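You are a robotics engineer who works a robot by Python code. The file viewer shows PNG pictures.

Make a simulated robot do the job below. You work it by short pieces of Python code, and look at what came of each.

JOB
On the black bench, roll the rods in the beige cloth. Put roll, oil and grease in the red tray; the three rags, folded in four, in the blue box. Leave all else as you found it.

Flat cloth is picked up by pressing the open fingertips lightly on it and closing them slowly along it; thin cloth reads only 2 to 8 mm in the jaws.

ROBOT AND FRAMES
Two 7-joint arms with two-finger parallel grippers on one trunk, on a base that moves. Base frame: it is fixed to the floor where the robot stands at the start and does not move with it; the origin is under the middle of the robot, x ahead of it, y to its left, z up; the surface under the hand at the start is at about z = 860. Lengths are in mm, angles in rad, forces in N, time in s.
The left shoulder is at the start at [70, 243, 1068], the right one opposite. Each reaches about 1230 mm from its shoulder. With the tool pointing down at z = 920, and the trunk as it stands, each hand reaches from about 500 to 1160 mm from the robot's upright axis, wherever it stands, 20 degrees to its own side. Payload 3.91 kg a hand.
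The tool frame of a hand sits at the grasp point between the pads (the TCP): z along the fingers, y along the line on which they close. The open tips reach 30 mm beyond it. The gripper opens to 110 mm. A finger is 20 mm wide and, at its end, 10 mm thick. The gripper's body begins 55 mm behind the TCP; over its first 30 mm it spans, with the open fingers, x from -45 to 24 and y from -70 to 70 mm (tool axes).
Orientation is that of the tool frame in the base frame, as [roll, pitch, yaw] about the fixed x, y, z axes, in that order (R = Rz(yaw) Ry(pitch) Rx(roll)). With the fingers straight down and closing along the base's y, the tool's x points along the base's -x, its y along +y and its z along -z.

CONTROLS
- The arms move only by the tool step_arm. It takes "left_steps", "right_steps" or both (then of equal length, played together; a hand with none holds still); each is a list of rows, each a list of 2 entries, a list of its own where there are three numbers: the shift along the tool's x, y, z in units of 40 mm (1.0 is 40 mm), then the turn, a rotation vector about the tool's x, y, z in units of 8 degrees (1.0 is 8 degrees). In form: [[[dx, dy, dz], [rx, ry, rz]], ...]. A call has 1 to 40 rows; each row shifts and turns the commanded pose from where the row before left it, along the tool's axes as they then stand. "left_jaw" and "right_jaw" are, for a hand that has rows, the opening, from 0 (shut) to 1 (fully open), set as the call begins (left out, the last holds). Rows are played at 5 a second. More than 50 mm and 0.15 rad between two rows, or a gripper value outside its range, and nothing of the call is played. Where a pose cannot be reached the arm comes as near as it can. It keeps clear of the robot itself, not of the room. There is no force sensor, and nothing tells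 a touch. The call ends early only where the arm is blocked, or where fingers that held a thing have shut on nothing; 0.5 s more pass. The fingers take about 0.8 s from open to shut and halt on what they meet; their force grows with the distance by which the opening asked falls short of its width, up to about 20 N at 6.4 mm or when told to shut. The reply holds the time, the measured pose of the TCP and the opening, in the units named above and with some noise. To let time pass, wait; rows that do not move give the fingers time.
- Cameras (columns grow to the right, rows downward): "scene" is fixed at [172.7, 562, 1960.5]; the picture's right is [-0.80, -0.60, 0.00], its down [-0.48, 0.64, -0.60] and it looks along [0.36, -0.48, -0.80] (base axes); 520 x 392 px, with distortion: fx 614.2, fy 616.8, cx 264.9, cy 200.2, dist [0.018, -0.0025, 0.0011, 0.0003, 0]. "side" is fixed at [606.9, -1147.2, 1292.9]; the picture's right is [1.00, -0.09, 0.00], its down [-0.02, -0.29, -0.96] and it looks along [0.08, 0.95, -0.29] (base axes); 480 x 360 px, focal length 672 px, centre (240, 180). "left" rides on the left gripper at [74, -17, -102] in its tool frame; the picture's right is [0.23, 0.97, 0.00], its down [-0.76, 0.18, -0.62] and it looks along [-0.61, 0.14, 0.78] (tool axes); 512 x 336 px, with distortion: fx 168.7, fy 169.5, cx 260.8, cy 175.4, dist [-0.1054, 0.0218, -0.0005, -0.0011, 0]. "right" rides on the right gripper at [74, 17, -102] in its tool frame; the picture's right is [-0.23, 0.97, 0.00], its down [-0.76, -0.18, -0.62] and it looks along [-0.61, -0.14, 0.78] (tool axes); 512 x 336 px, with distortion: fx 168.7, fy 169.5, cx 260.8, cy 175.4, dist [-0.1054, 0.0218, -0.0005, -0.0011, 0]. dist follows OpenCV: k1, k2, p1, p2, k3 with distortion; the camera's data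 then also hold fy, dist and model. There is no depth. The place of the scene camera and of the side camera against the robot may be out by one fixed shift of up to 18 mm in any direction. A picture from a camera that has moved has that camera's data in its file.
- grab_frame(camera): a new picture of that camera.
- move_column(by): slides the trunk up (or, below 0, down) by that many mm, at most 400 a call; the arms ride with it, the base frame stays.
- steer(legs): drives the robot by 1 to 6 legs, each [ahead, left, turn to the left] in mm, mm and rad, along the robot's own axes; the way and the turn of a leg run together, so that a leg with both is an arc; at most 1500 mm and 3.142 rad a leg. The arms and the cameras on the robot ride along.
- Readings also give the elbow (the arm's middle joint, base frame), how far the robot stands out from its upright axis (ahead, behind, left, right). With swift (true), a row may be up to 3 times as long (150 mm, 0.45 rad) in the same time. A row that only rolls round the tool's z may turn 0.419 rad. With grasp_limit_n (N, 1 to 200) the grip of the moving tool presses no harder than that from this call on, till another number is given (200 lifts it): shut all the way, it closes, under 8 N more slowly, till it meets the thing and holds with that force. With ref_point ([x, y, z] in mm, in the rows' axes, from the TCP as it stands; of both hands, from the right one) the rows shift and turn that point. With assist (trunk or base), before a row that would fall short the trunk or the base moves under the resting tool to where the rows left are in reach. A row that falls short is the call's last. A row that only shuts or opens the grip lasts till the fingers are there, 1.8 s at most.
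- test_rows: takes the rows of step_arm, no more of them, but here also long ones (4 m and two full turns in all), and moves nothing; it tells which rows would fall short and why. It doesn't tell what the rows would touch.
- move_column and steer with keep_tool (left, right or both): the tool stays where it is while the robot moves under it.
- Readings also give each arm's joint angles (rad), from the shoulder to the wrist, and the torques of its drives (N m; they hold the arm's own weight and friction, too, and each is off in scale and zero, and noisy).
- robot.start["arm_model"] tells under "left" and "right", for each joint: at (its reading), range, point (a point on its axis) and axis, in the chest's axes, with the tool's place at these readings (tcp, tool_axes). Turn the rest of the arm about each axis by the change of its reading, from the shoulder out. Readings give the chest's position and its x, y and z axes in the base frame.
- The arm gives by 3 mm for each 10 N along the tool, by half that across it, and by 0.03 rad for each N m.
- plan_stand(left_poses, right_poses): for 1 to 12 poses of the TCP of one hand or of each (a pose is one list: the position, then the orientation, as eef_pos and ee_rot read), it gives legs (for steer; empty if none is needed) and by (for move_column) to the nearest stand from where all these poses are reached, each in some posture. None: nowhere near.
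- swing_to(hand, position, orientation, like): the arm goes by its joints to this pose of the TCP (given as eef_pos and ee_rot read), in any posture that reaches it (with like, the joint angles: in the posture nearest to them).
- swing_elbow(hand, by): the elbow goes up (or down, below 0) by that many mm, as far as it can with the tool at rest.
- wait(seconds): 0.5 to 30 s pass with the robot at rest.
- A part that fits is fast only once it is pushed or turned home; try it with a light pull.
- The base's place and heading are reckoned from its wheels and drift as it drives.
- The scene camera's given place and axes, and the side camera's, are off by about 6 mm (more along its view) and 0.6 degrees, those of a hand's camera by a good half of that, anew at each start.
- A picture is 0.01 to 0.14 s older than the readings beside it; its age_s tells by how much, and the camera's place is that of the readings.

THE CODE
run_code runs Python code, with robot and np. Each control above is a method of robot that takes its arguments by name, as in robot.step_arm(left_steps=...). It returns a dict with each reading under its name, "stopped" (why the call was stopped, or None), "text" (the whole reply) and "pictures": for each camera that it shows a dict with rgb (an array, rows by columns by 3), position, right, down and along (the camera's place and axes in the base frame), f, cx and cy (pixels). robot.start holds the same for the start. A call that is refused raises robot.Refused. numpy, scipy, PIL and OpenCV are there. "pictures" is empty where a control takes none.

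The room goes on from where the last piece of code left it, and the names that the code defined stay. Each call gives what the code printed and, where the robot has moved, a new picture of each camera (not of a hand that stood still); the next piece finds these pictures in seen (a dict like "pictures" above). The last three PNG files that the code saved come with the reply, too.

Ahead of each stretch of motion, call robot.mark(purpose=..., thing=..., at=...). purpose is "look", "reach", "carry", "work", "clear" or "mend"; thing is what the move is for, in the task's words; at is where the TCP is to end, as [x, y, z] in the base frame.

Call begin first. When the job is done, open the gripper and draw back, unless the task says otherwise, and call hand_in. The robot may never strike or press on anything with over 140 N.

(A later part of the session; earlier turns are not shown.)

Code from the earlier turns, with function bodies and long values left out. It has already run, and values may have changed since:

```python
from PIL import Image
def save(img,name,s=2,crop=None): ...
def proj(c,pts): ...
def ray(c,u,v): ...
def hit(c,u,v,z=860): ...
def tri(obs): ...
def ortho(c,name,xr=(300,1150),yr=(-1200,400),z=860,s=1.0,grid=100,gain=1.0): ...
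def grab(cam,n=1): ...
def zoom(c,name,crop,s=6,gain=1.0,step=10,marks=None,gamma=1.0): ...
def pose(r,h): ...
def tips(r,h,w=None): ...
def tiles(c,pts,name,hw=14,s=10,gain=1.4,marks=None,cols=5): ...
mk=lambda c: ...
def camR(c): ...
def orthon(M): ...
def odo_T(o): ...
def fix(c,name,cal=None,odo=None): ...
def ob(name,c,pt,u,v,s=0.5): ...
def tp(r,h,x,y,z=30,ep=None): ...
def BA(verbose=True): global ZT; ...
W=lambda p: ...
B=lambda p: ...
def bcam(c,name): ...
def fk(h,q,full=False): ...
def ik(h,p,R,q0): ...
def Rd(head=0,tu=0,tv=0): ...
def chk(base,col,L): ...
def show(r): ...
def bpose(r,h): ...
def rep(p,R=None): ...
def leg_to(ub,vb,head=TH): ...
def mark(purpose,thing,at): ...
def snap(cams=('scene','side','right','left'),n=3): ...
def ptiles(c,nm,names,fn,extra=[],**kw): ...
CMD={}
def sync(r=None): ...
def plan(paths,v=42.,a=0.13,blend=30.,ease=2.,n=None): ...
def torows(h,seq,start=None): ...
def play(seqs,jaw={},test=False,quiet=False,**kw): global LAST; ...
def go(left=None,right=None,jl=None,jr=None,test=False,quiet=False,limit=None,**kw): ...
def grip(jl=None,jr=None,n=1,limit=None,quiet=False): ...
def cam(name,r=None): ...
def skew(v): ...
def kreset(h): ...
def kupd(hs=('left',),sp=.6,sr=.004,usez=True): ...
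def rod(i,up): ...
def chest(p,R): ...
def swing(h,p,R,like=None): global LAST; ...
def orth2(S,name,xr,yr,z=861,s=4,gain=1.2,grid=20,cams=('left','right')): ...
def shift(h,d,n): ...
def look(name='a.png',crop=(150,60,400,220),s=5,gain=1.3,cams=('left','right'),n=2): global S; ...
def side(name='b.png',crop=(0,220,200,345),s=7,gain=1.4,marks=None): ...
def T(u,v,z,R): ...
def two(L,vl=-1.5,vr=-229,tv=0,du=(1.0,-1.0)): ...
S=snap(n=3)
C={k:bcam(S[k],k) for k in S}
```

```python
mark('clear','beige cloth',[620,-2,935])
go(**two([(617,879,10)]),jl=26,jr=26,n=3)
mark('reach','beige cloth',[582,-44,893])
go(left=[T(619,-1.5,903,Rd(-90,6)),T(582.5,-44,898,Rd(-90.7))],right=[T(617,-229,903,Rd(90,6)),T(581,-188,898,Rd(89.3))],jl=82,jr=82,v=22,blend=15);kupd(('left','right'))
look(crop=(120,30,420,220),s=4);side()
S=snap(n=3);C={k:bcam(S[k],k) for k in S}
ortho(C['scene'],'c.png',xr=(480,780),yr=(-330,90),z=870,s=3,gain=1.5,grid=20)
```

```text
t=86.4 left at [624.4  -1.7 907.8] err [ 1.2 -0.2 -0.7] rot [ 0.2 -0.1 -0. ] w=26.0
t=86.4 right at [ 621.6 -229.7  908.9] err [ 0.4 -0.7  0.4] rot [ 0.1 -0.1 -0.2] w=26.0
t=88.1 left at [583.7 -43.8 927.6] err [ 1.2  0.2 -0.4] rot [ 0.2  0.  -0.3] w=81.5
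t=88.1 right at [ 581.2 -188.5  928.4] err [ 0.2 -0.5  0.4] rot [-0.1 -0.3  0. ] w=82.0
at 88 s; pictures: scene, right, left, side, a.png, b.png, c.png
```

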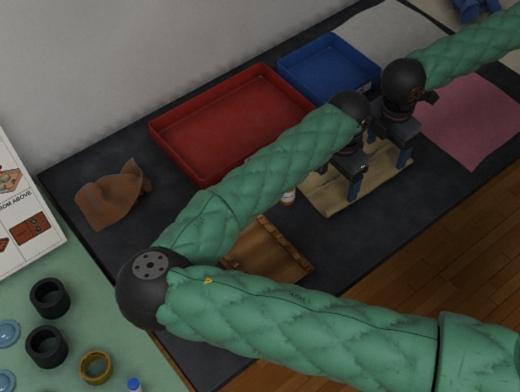

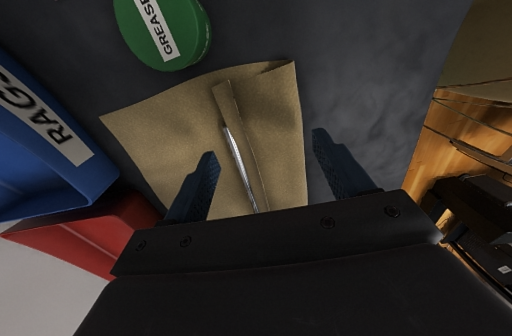

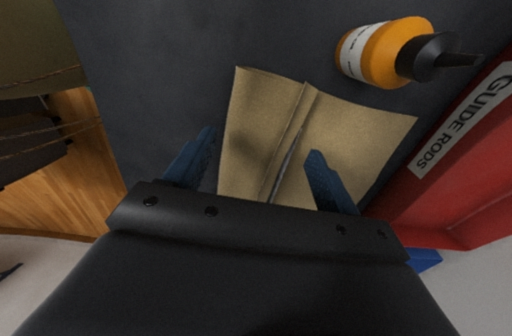

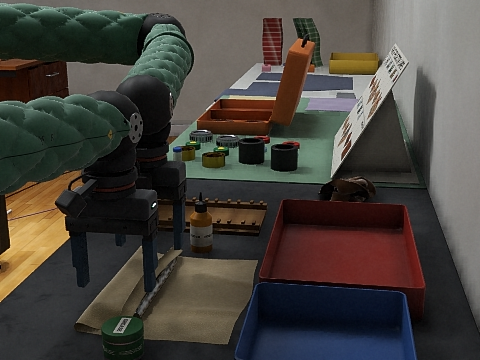

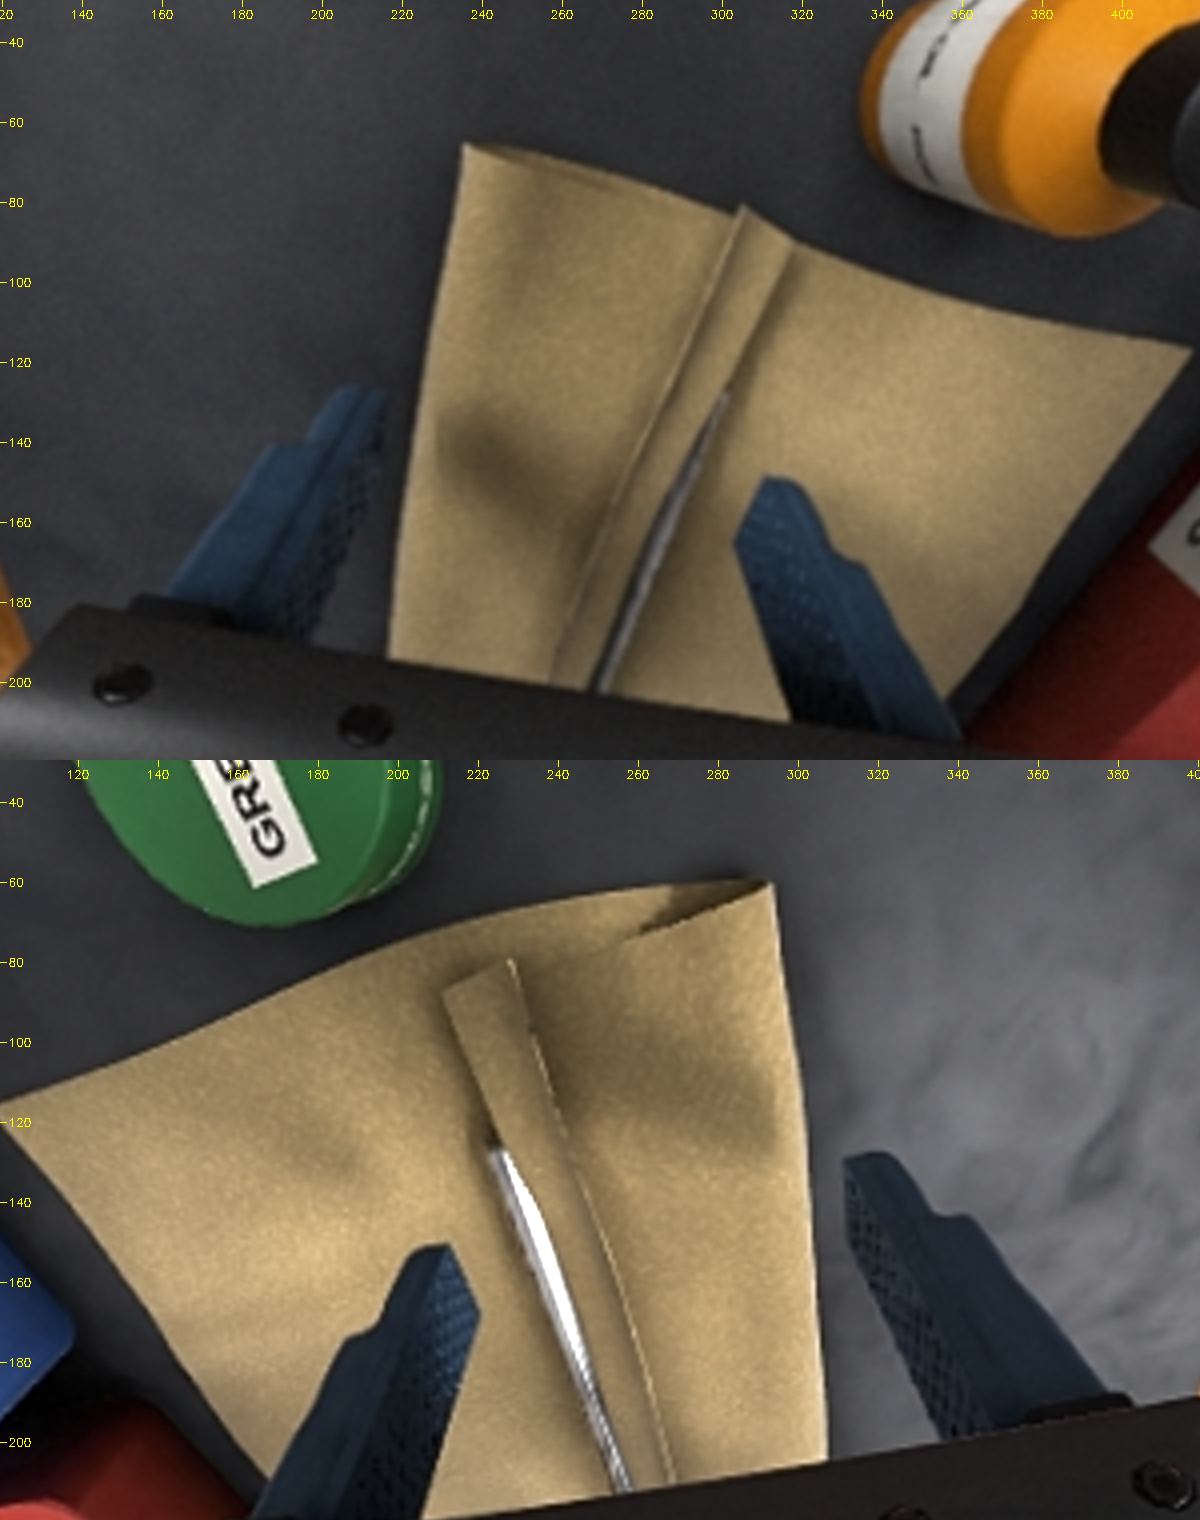

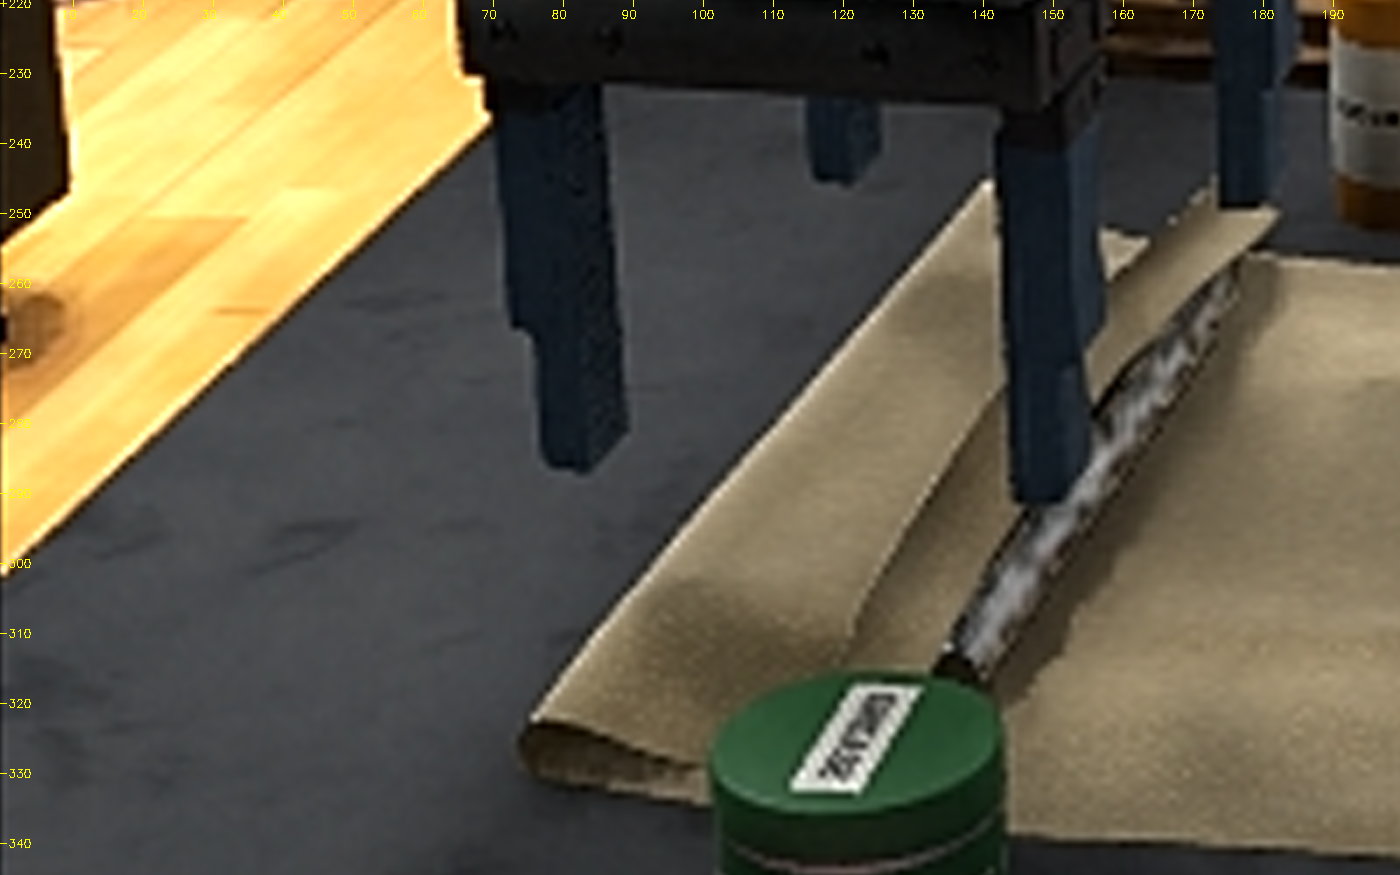

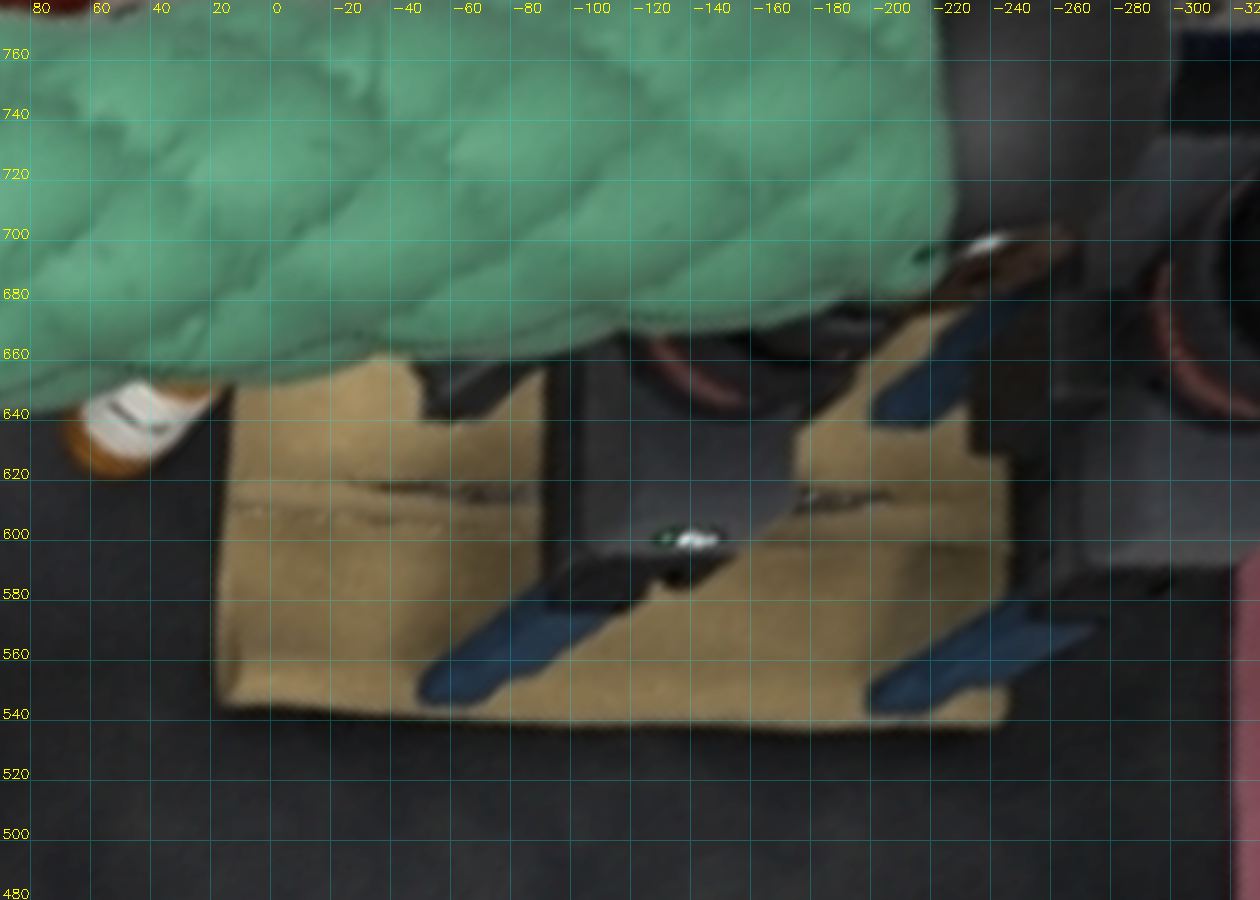

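```python
print('L rear',hit(C['left'],223.5,135,868),'front',hit(C['left'],297,147,867.5))
print('R rear',hit(C['right'],303.5,135,868),'front',hit(C['right'],228,143,867.5))
print(CMD)
```

```text
L rear [544.4  -53.74 868.  ] front [623.87 -50.79 867.5 ]
R rear [ 541.89 -178.29  868.  ] front [ 619.3  -187.57  867.5 ]
{'left': (array([582.77, -43.97, 927.86]), array([[ 0.01,  1.  , -0.  ],
       [ 1.  , -0.01,  0.  ],
       [ 0.  , -0.  , -1.  ]])), 'right': (array([ 581.08, -188.23,  928.3 ]), array([[-0.01, -1.  ,  0.  ],
       [-1.  ,  0.01, -0.  ],
       [ 0.  , -0.  , -1.  ]]))}
at 88 s; pictures: none, as the robot has not moved
```

```python
RLc=Rd(-90.9);RRc=Rd(89.1)
go(left=[T(583,-44,863,RLc)],right=[T(580.5,-188,863,RRc)],jl=87,jr=87,v=14)
mark('work','rods in the beige cloth',[566,-44,893])
grip(jl=75,jr=75)
go(left=[T(581,-44,863,RLc)],right=[T(578.5,-188,863,RRc)],jl=64,jr=64,n=2)
look(crop=(120,30,420,220),s=4);side()
```

```text
t=89.6 left at [583.4 -43.7 892.8] err [ 0.4  0.3 -0.2] rot [ 0.2  0.1 -0.1] w=86.5
t=89.6 right at [ 581.  -188.   892.8] err [ 0.5 -0.  -0.2] rot [-0.1 -0.1 -0.3] w=87.0
t=90.2 left at [583.9 -44.1 893.3] err [ 0.9 -0.1  0.3] rot [ 0.2  0.1 -0.1] w=74.8
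t=90.2 right at [ 581. -188.  893.] err [ 0.5 -0.  -0. ] rot [-0.1 -0.  -0.3] w=75.2
t=91.2 left at [582.1 -43.8 892.8] err [ 1.1  0.2 -0.2] rot [-0.  -0.1 -0.1] w=63.8
t=91.2 right at [ 579.4 -187.9  893. ] err [ 0.9  0.1 -0. ] rot [-0.1 -0.  -0.3] w=64.2
at 93 s; pictures: scene, right, left, side, a.png, b.png
```

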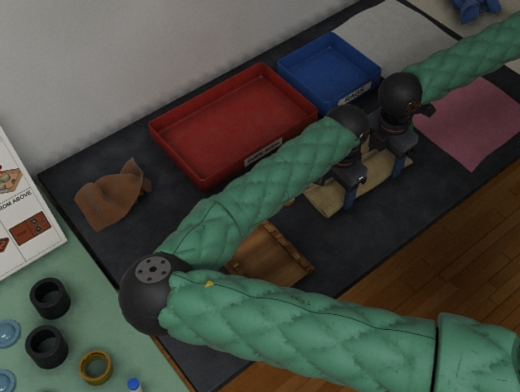

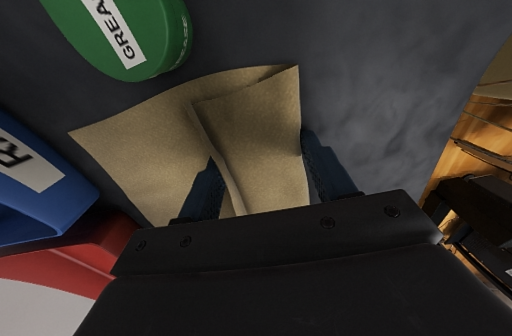

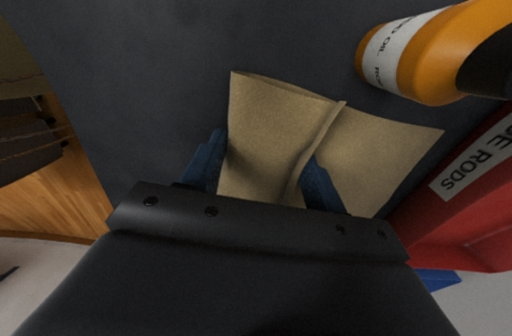

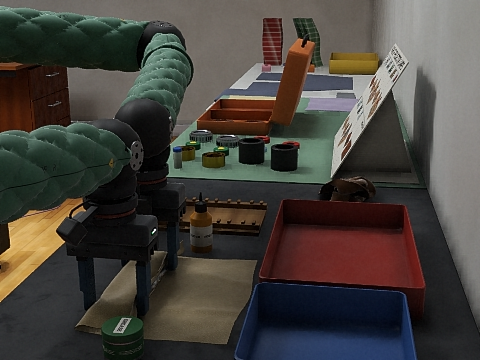

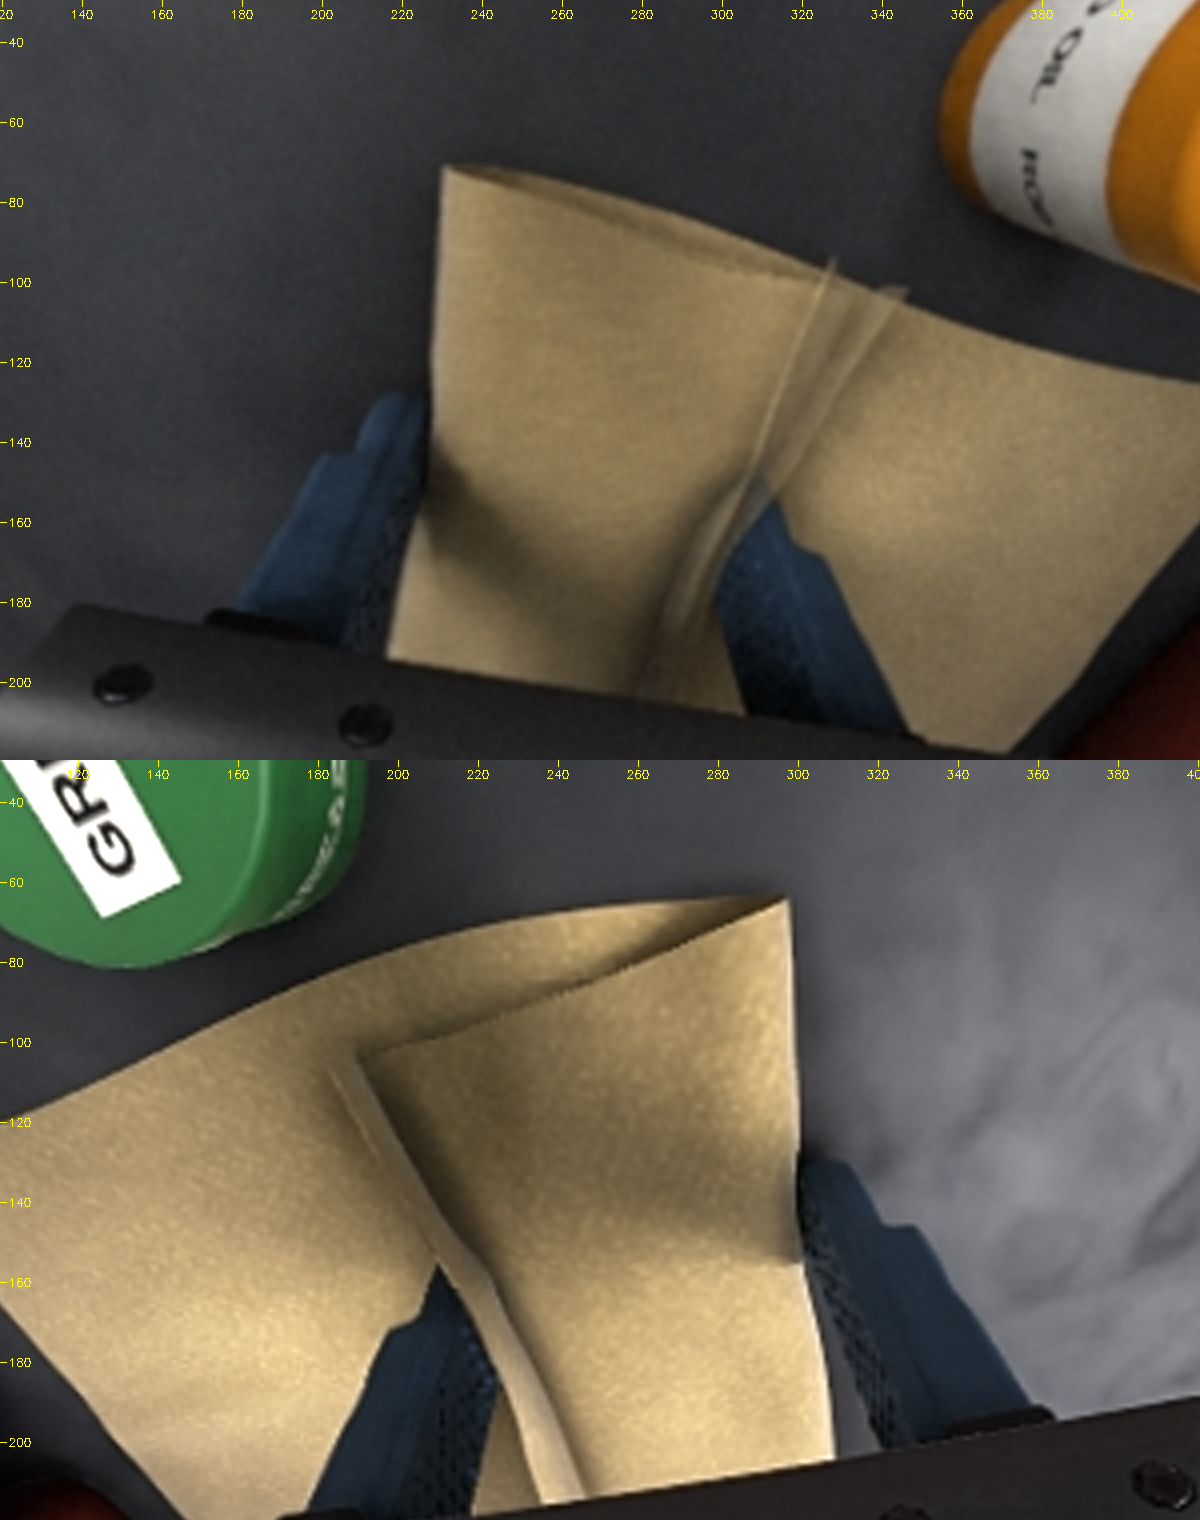

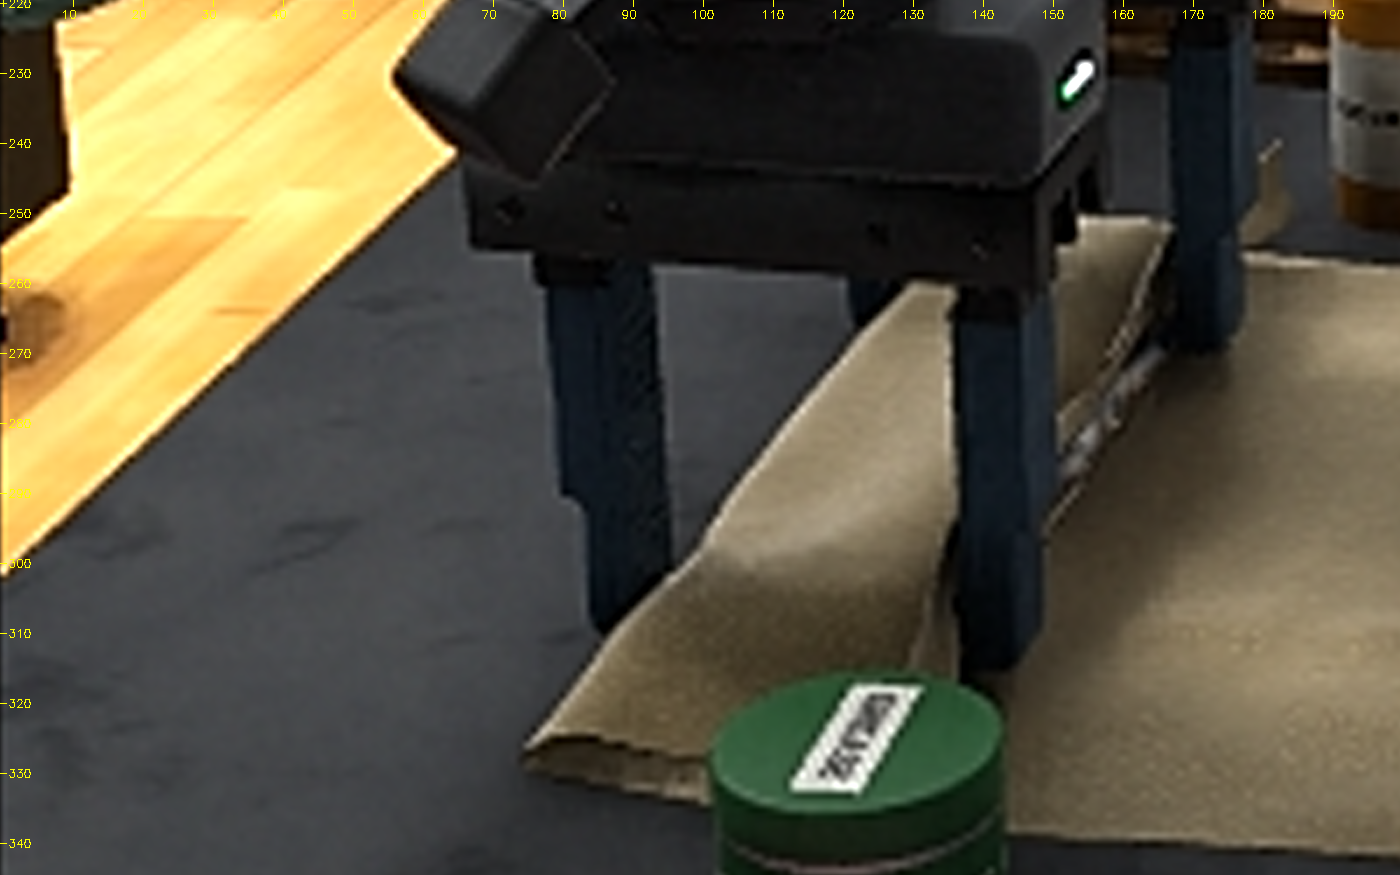

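```python
go(left=[T(575,-44,863,RLc)],right=[T(572.5,-188,863,RRc)],jl=52,jr=52,n=1)
go(left=[T(569,-44,863,RLc)],right=[T(566.5,-188,863,RRc)],jl=39,jr=39,n=1)
look(crop=(120,30,420,220),s=4,n=1);side()
```

```text
t=93.4 left at [575.9 -43.9 892.8] err [ 0.9  0.1 -0.2] rot [ 0.1 -0.  -0.2] w=59.5
t=93.4 right at [ 573.2 -188.   892.9] err [ 0.7 -0.  -0.1] rot [-0.1 -0.1 -0.3] w=59.2
t=94.1 left at [570.1 -44.  892.9] err [ 1.1  0.  -0.1] rot [ 0.1 -0.1 -0.3] w=59.2
t=94.1 right at [ 567.1 -188.2  892.9] err [ 0.6 -0.2 -0.1] rot [-0.1 -0.2 -0.3] w=59.2
at 96 s; pictures: scene, right, left, side, a.png, b.png
```

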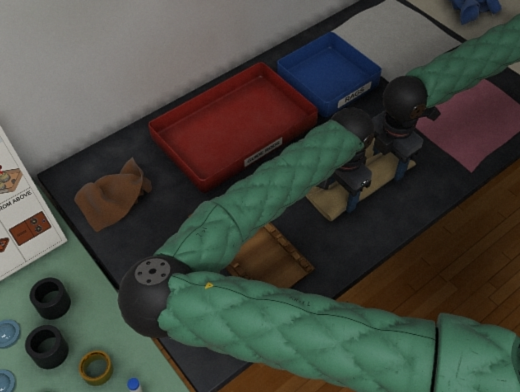

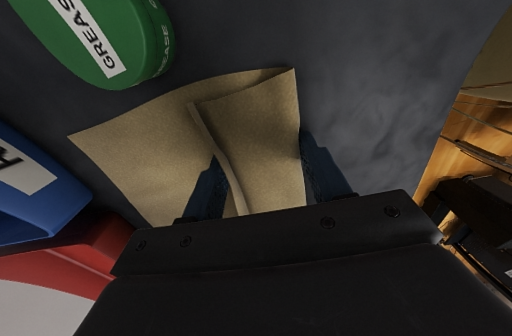

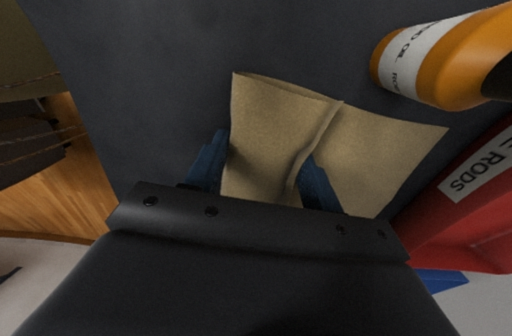

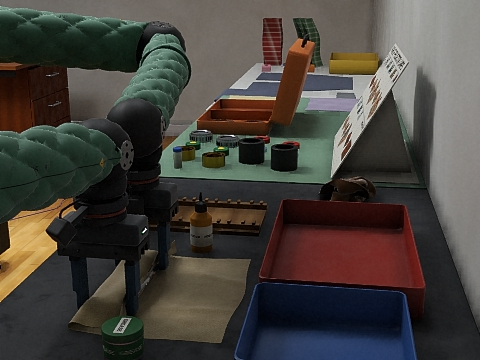

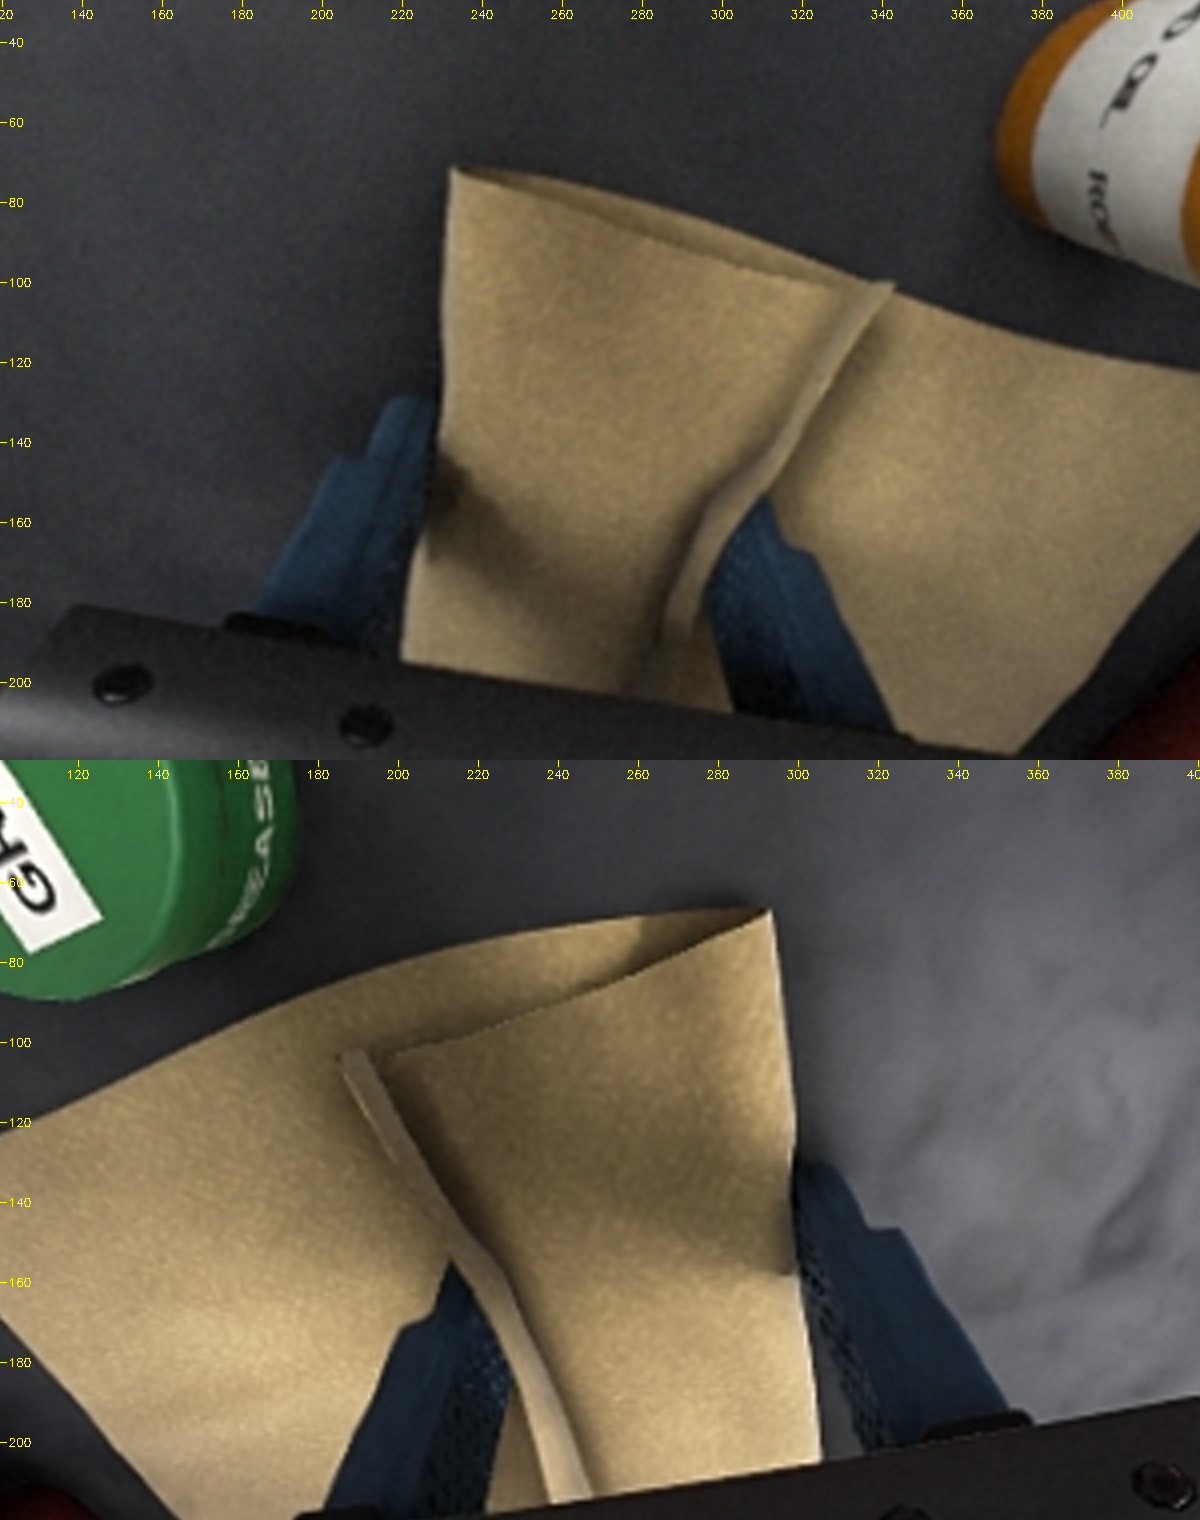

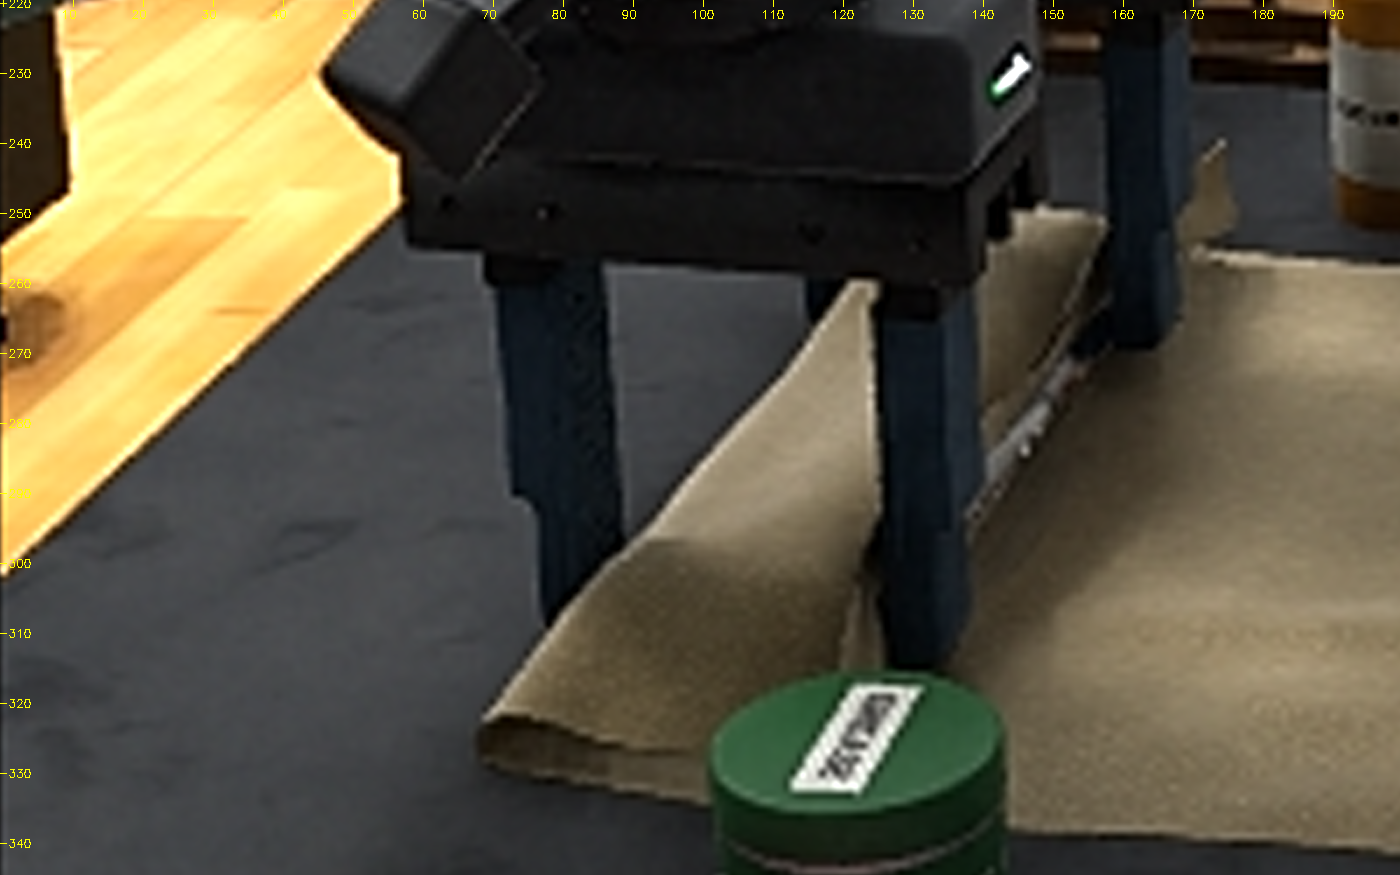

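```python
go(left=[T(569,-44,861.6,RLc)],right=[T(566.5,-188,861.8,RRc)],jl=46,jr=46,n=2)
```

```text
t=97.1 left at [569.8 -44.1 892.7] err [ 0.8 -0.1  1.1] rot [ 0.1 -0.1 -0.1] w=59.2
t=97.1 right at [ 567.5 -188.2  892.7] err [ 1.  -0.2  0.9] rot [-0.1 -0.3 -0.2] w=59.0
at 97 s; pictures: scene, side
```

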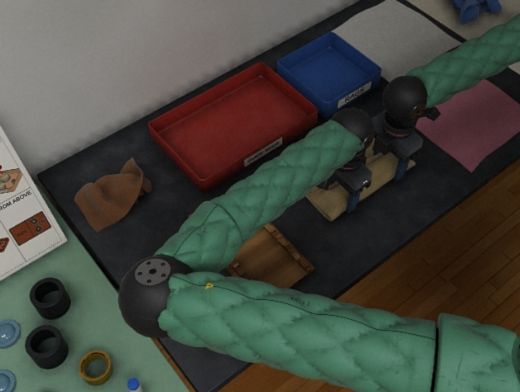

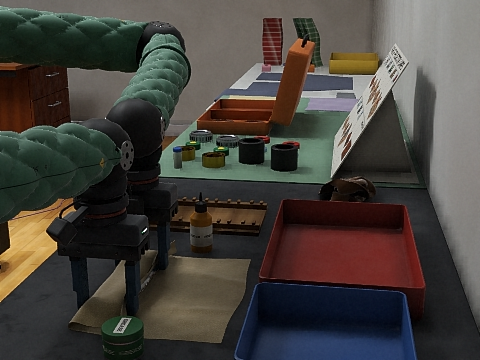

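```python
c0=snap(('side',),2)['side']
go(left=[T(571.5,-44,863,RLc)],right=[T(569,-188,863,RRc)],jl=66,jr=66,n=1)
go(left=[T(571.5,-44,865.3,RLc)],right=[T(569,-188,865.3,RRc)],n=1)
look(crop=(120,30,420,220),s=4,n=1);c1=snap(('side',),2)['side']
Image.fromarray(np.vstack([zoom(c,None,(50,240,190,335),9,1.5) for c in(c0,c1)])).save('b.png')
```

```text
t=98.2 left at [572.4 -44.1 892.6] err [ 0.9 -0.1 -0.4] rot [ 0.1  0.  -0.1] w=66.5
t=98.2 right at [ 569.4 -187.8  892.9] err [ 0.4  0.2 -0.1] rot [-0.1 -0.2 -0.2] w=66.2
t=98.9 left at [572.5 -44.1 895.6] err [ 1.  -0.1  0.3] rot [ 0.1  0.  -0.1] w=66.5
t=98.9 right at [ 569.5 -187.7  895. ] err [ 0.5  0.3 -0.3] rot [-0.1 -0.2 -0.2] w=66.2
at 99 s; pictures: scene, right, left, side, a.png, b.png
```

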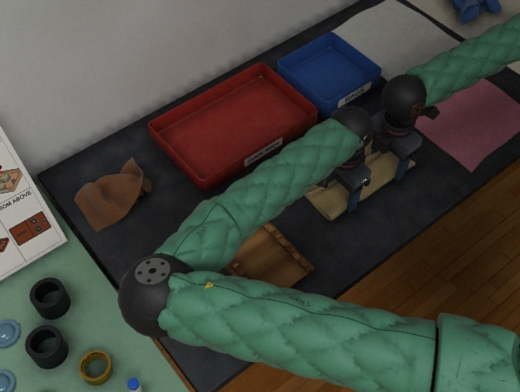

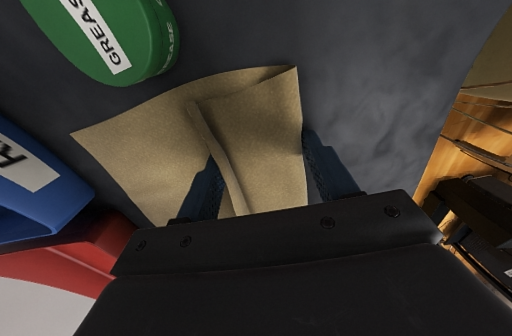

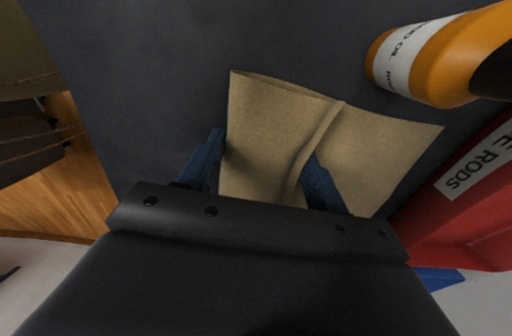

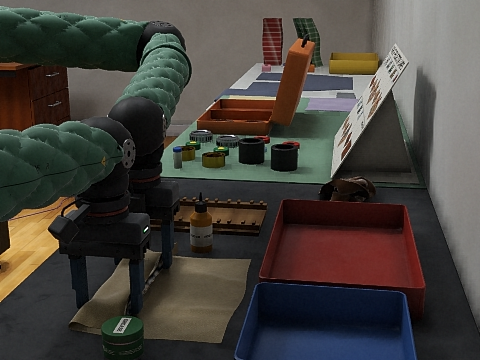

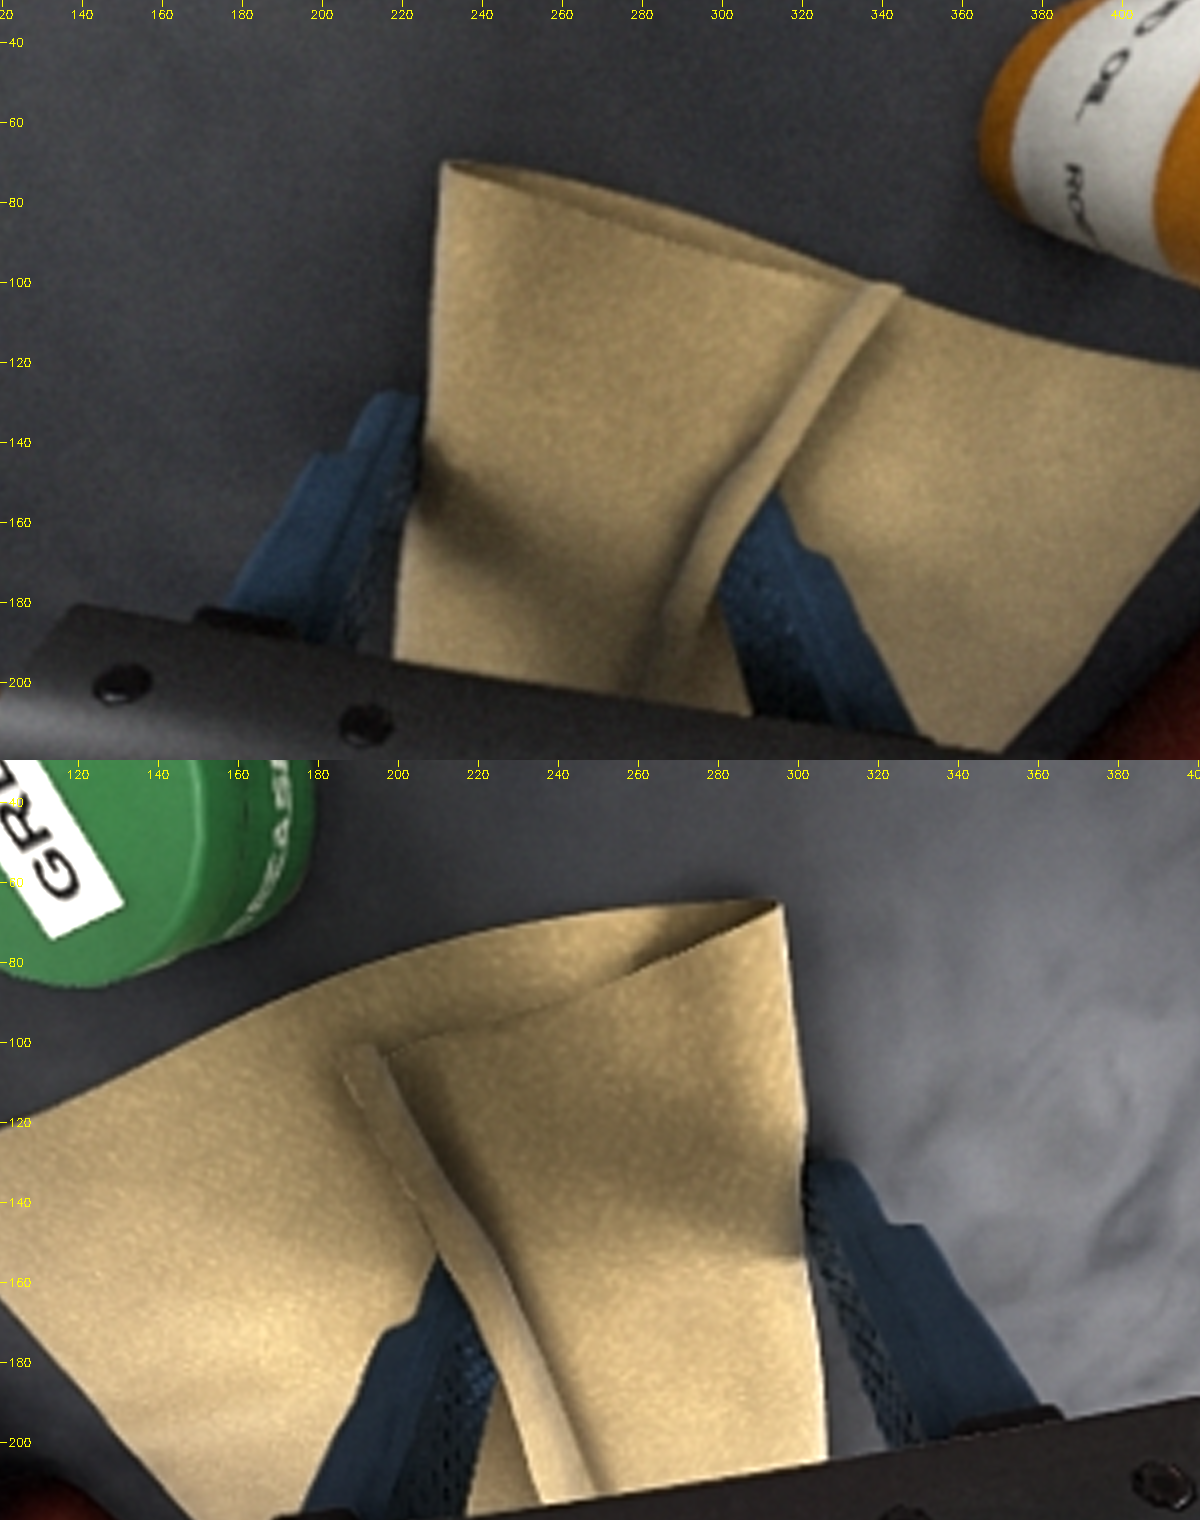

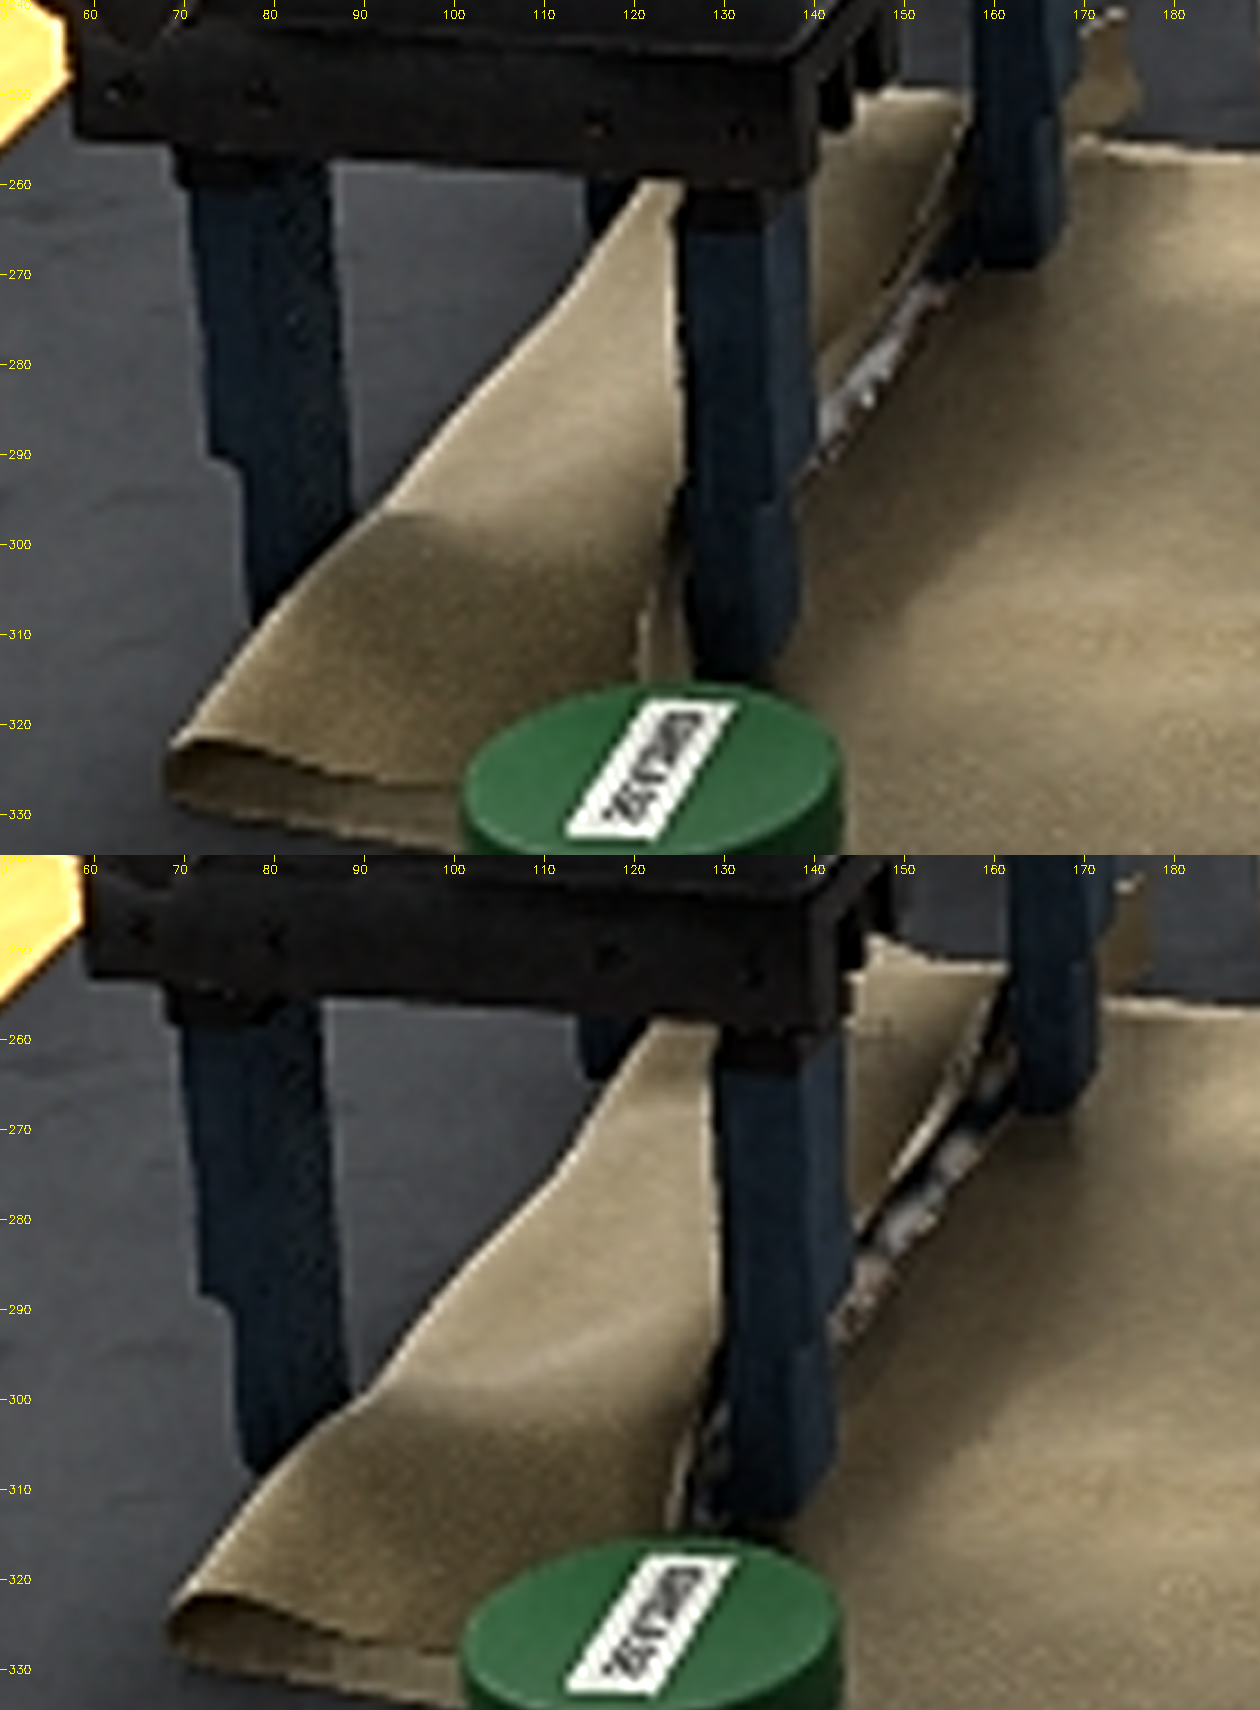

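```python
mark('clear','rods in the beige cloth',[578,-44,908])
go(left=[T(576,-44,865.3,RLc)],right=[T(573.5,-188,865.3,RRc)],jl=77,jr=77,n=2)
mark('work','beige cloth',[690,-44,907])
go(left=[T(574,-44,878,RLc),T(630,-44,877,RLc),T(680,-44,873,RLc),T(700,-30,895,RLc)],right=[T(571.5,-188,878,RRc),T(628,-188,877,RRc),T(678,-188,873,RRc),T(698,-205,895,RRc)],v=[10,18,14,18],blend=[5,10,8,0],jl=81,jr=81);kupd(('left','right'))
look(crop=(60,30,460,220),s=3.5,n=1);side(crop=(40,230,280,350),s=6)
```

```text
t=99.6 left at [576.8 -44.5 894.9] err [ 0.8 -0.5 -0.4] rot [ 0.1  0.  -0.2] w=77.5
t=99.6 right at [ 574.1 -187.9  895.3] err [ 0.6  0.1 -0. ] rot [-0.1 -0.2 -0.2] w=77.2
t=102.7 left at [701.5 -30.1 925. ] err [ 1.5 -0.1 -0. ] rot [ 0.1  0.1 -0.1] w=80.5
t=102.7 right at [ 698.7 -204.9  925.3] err [0.7 0.1 0.3] rot [-0.  -0.1 -0.2] w=81.2
at 103 s; pictures: scene, right, left, side, a.png, b.png
```

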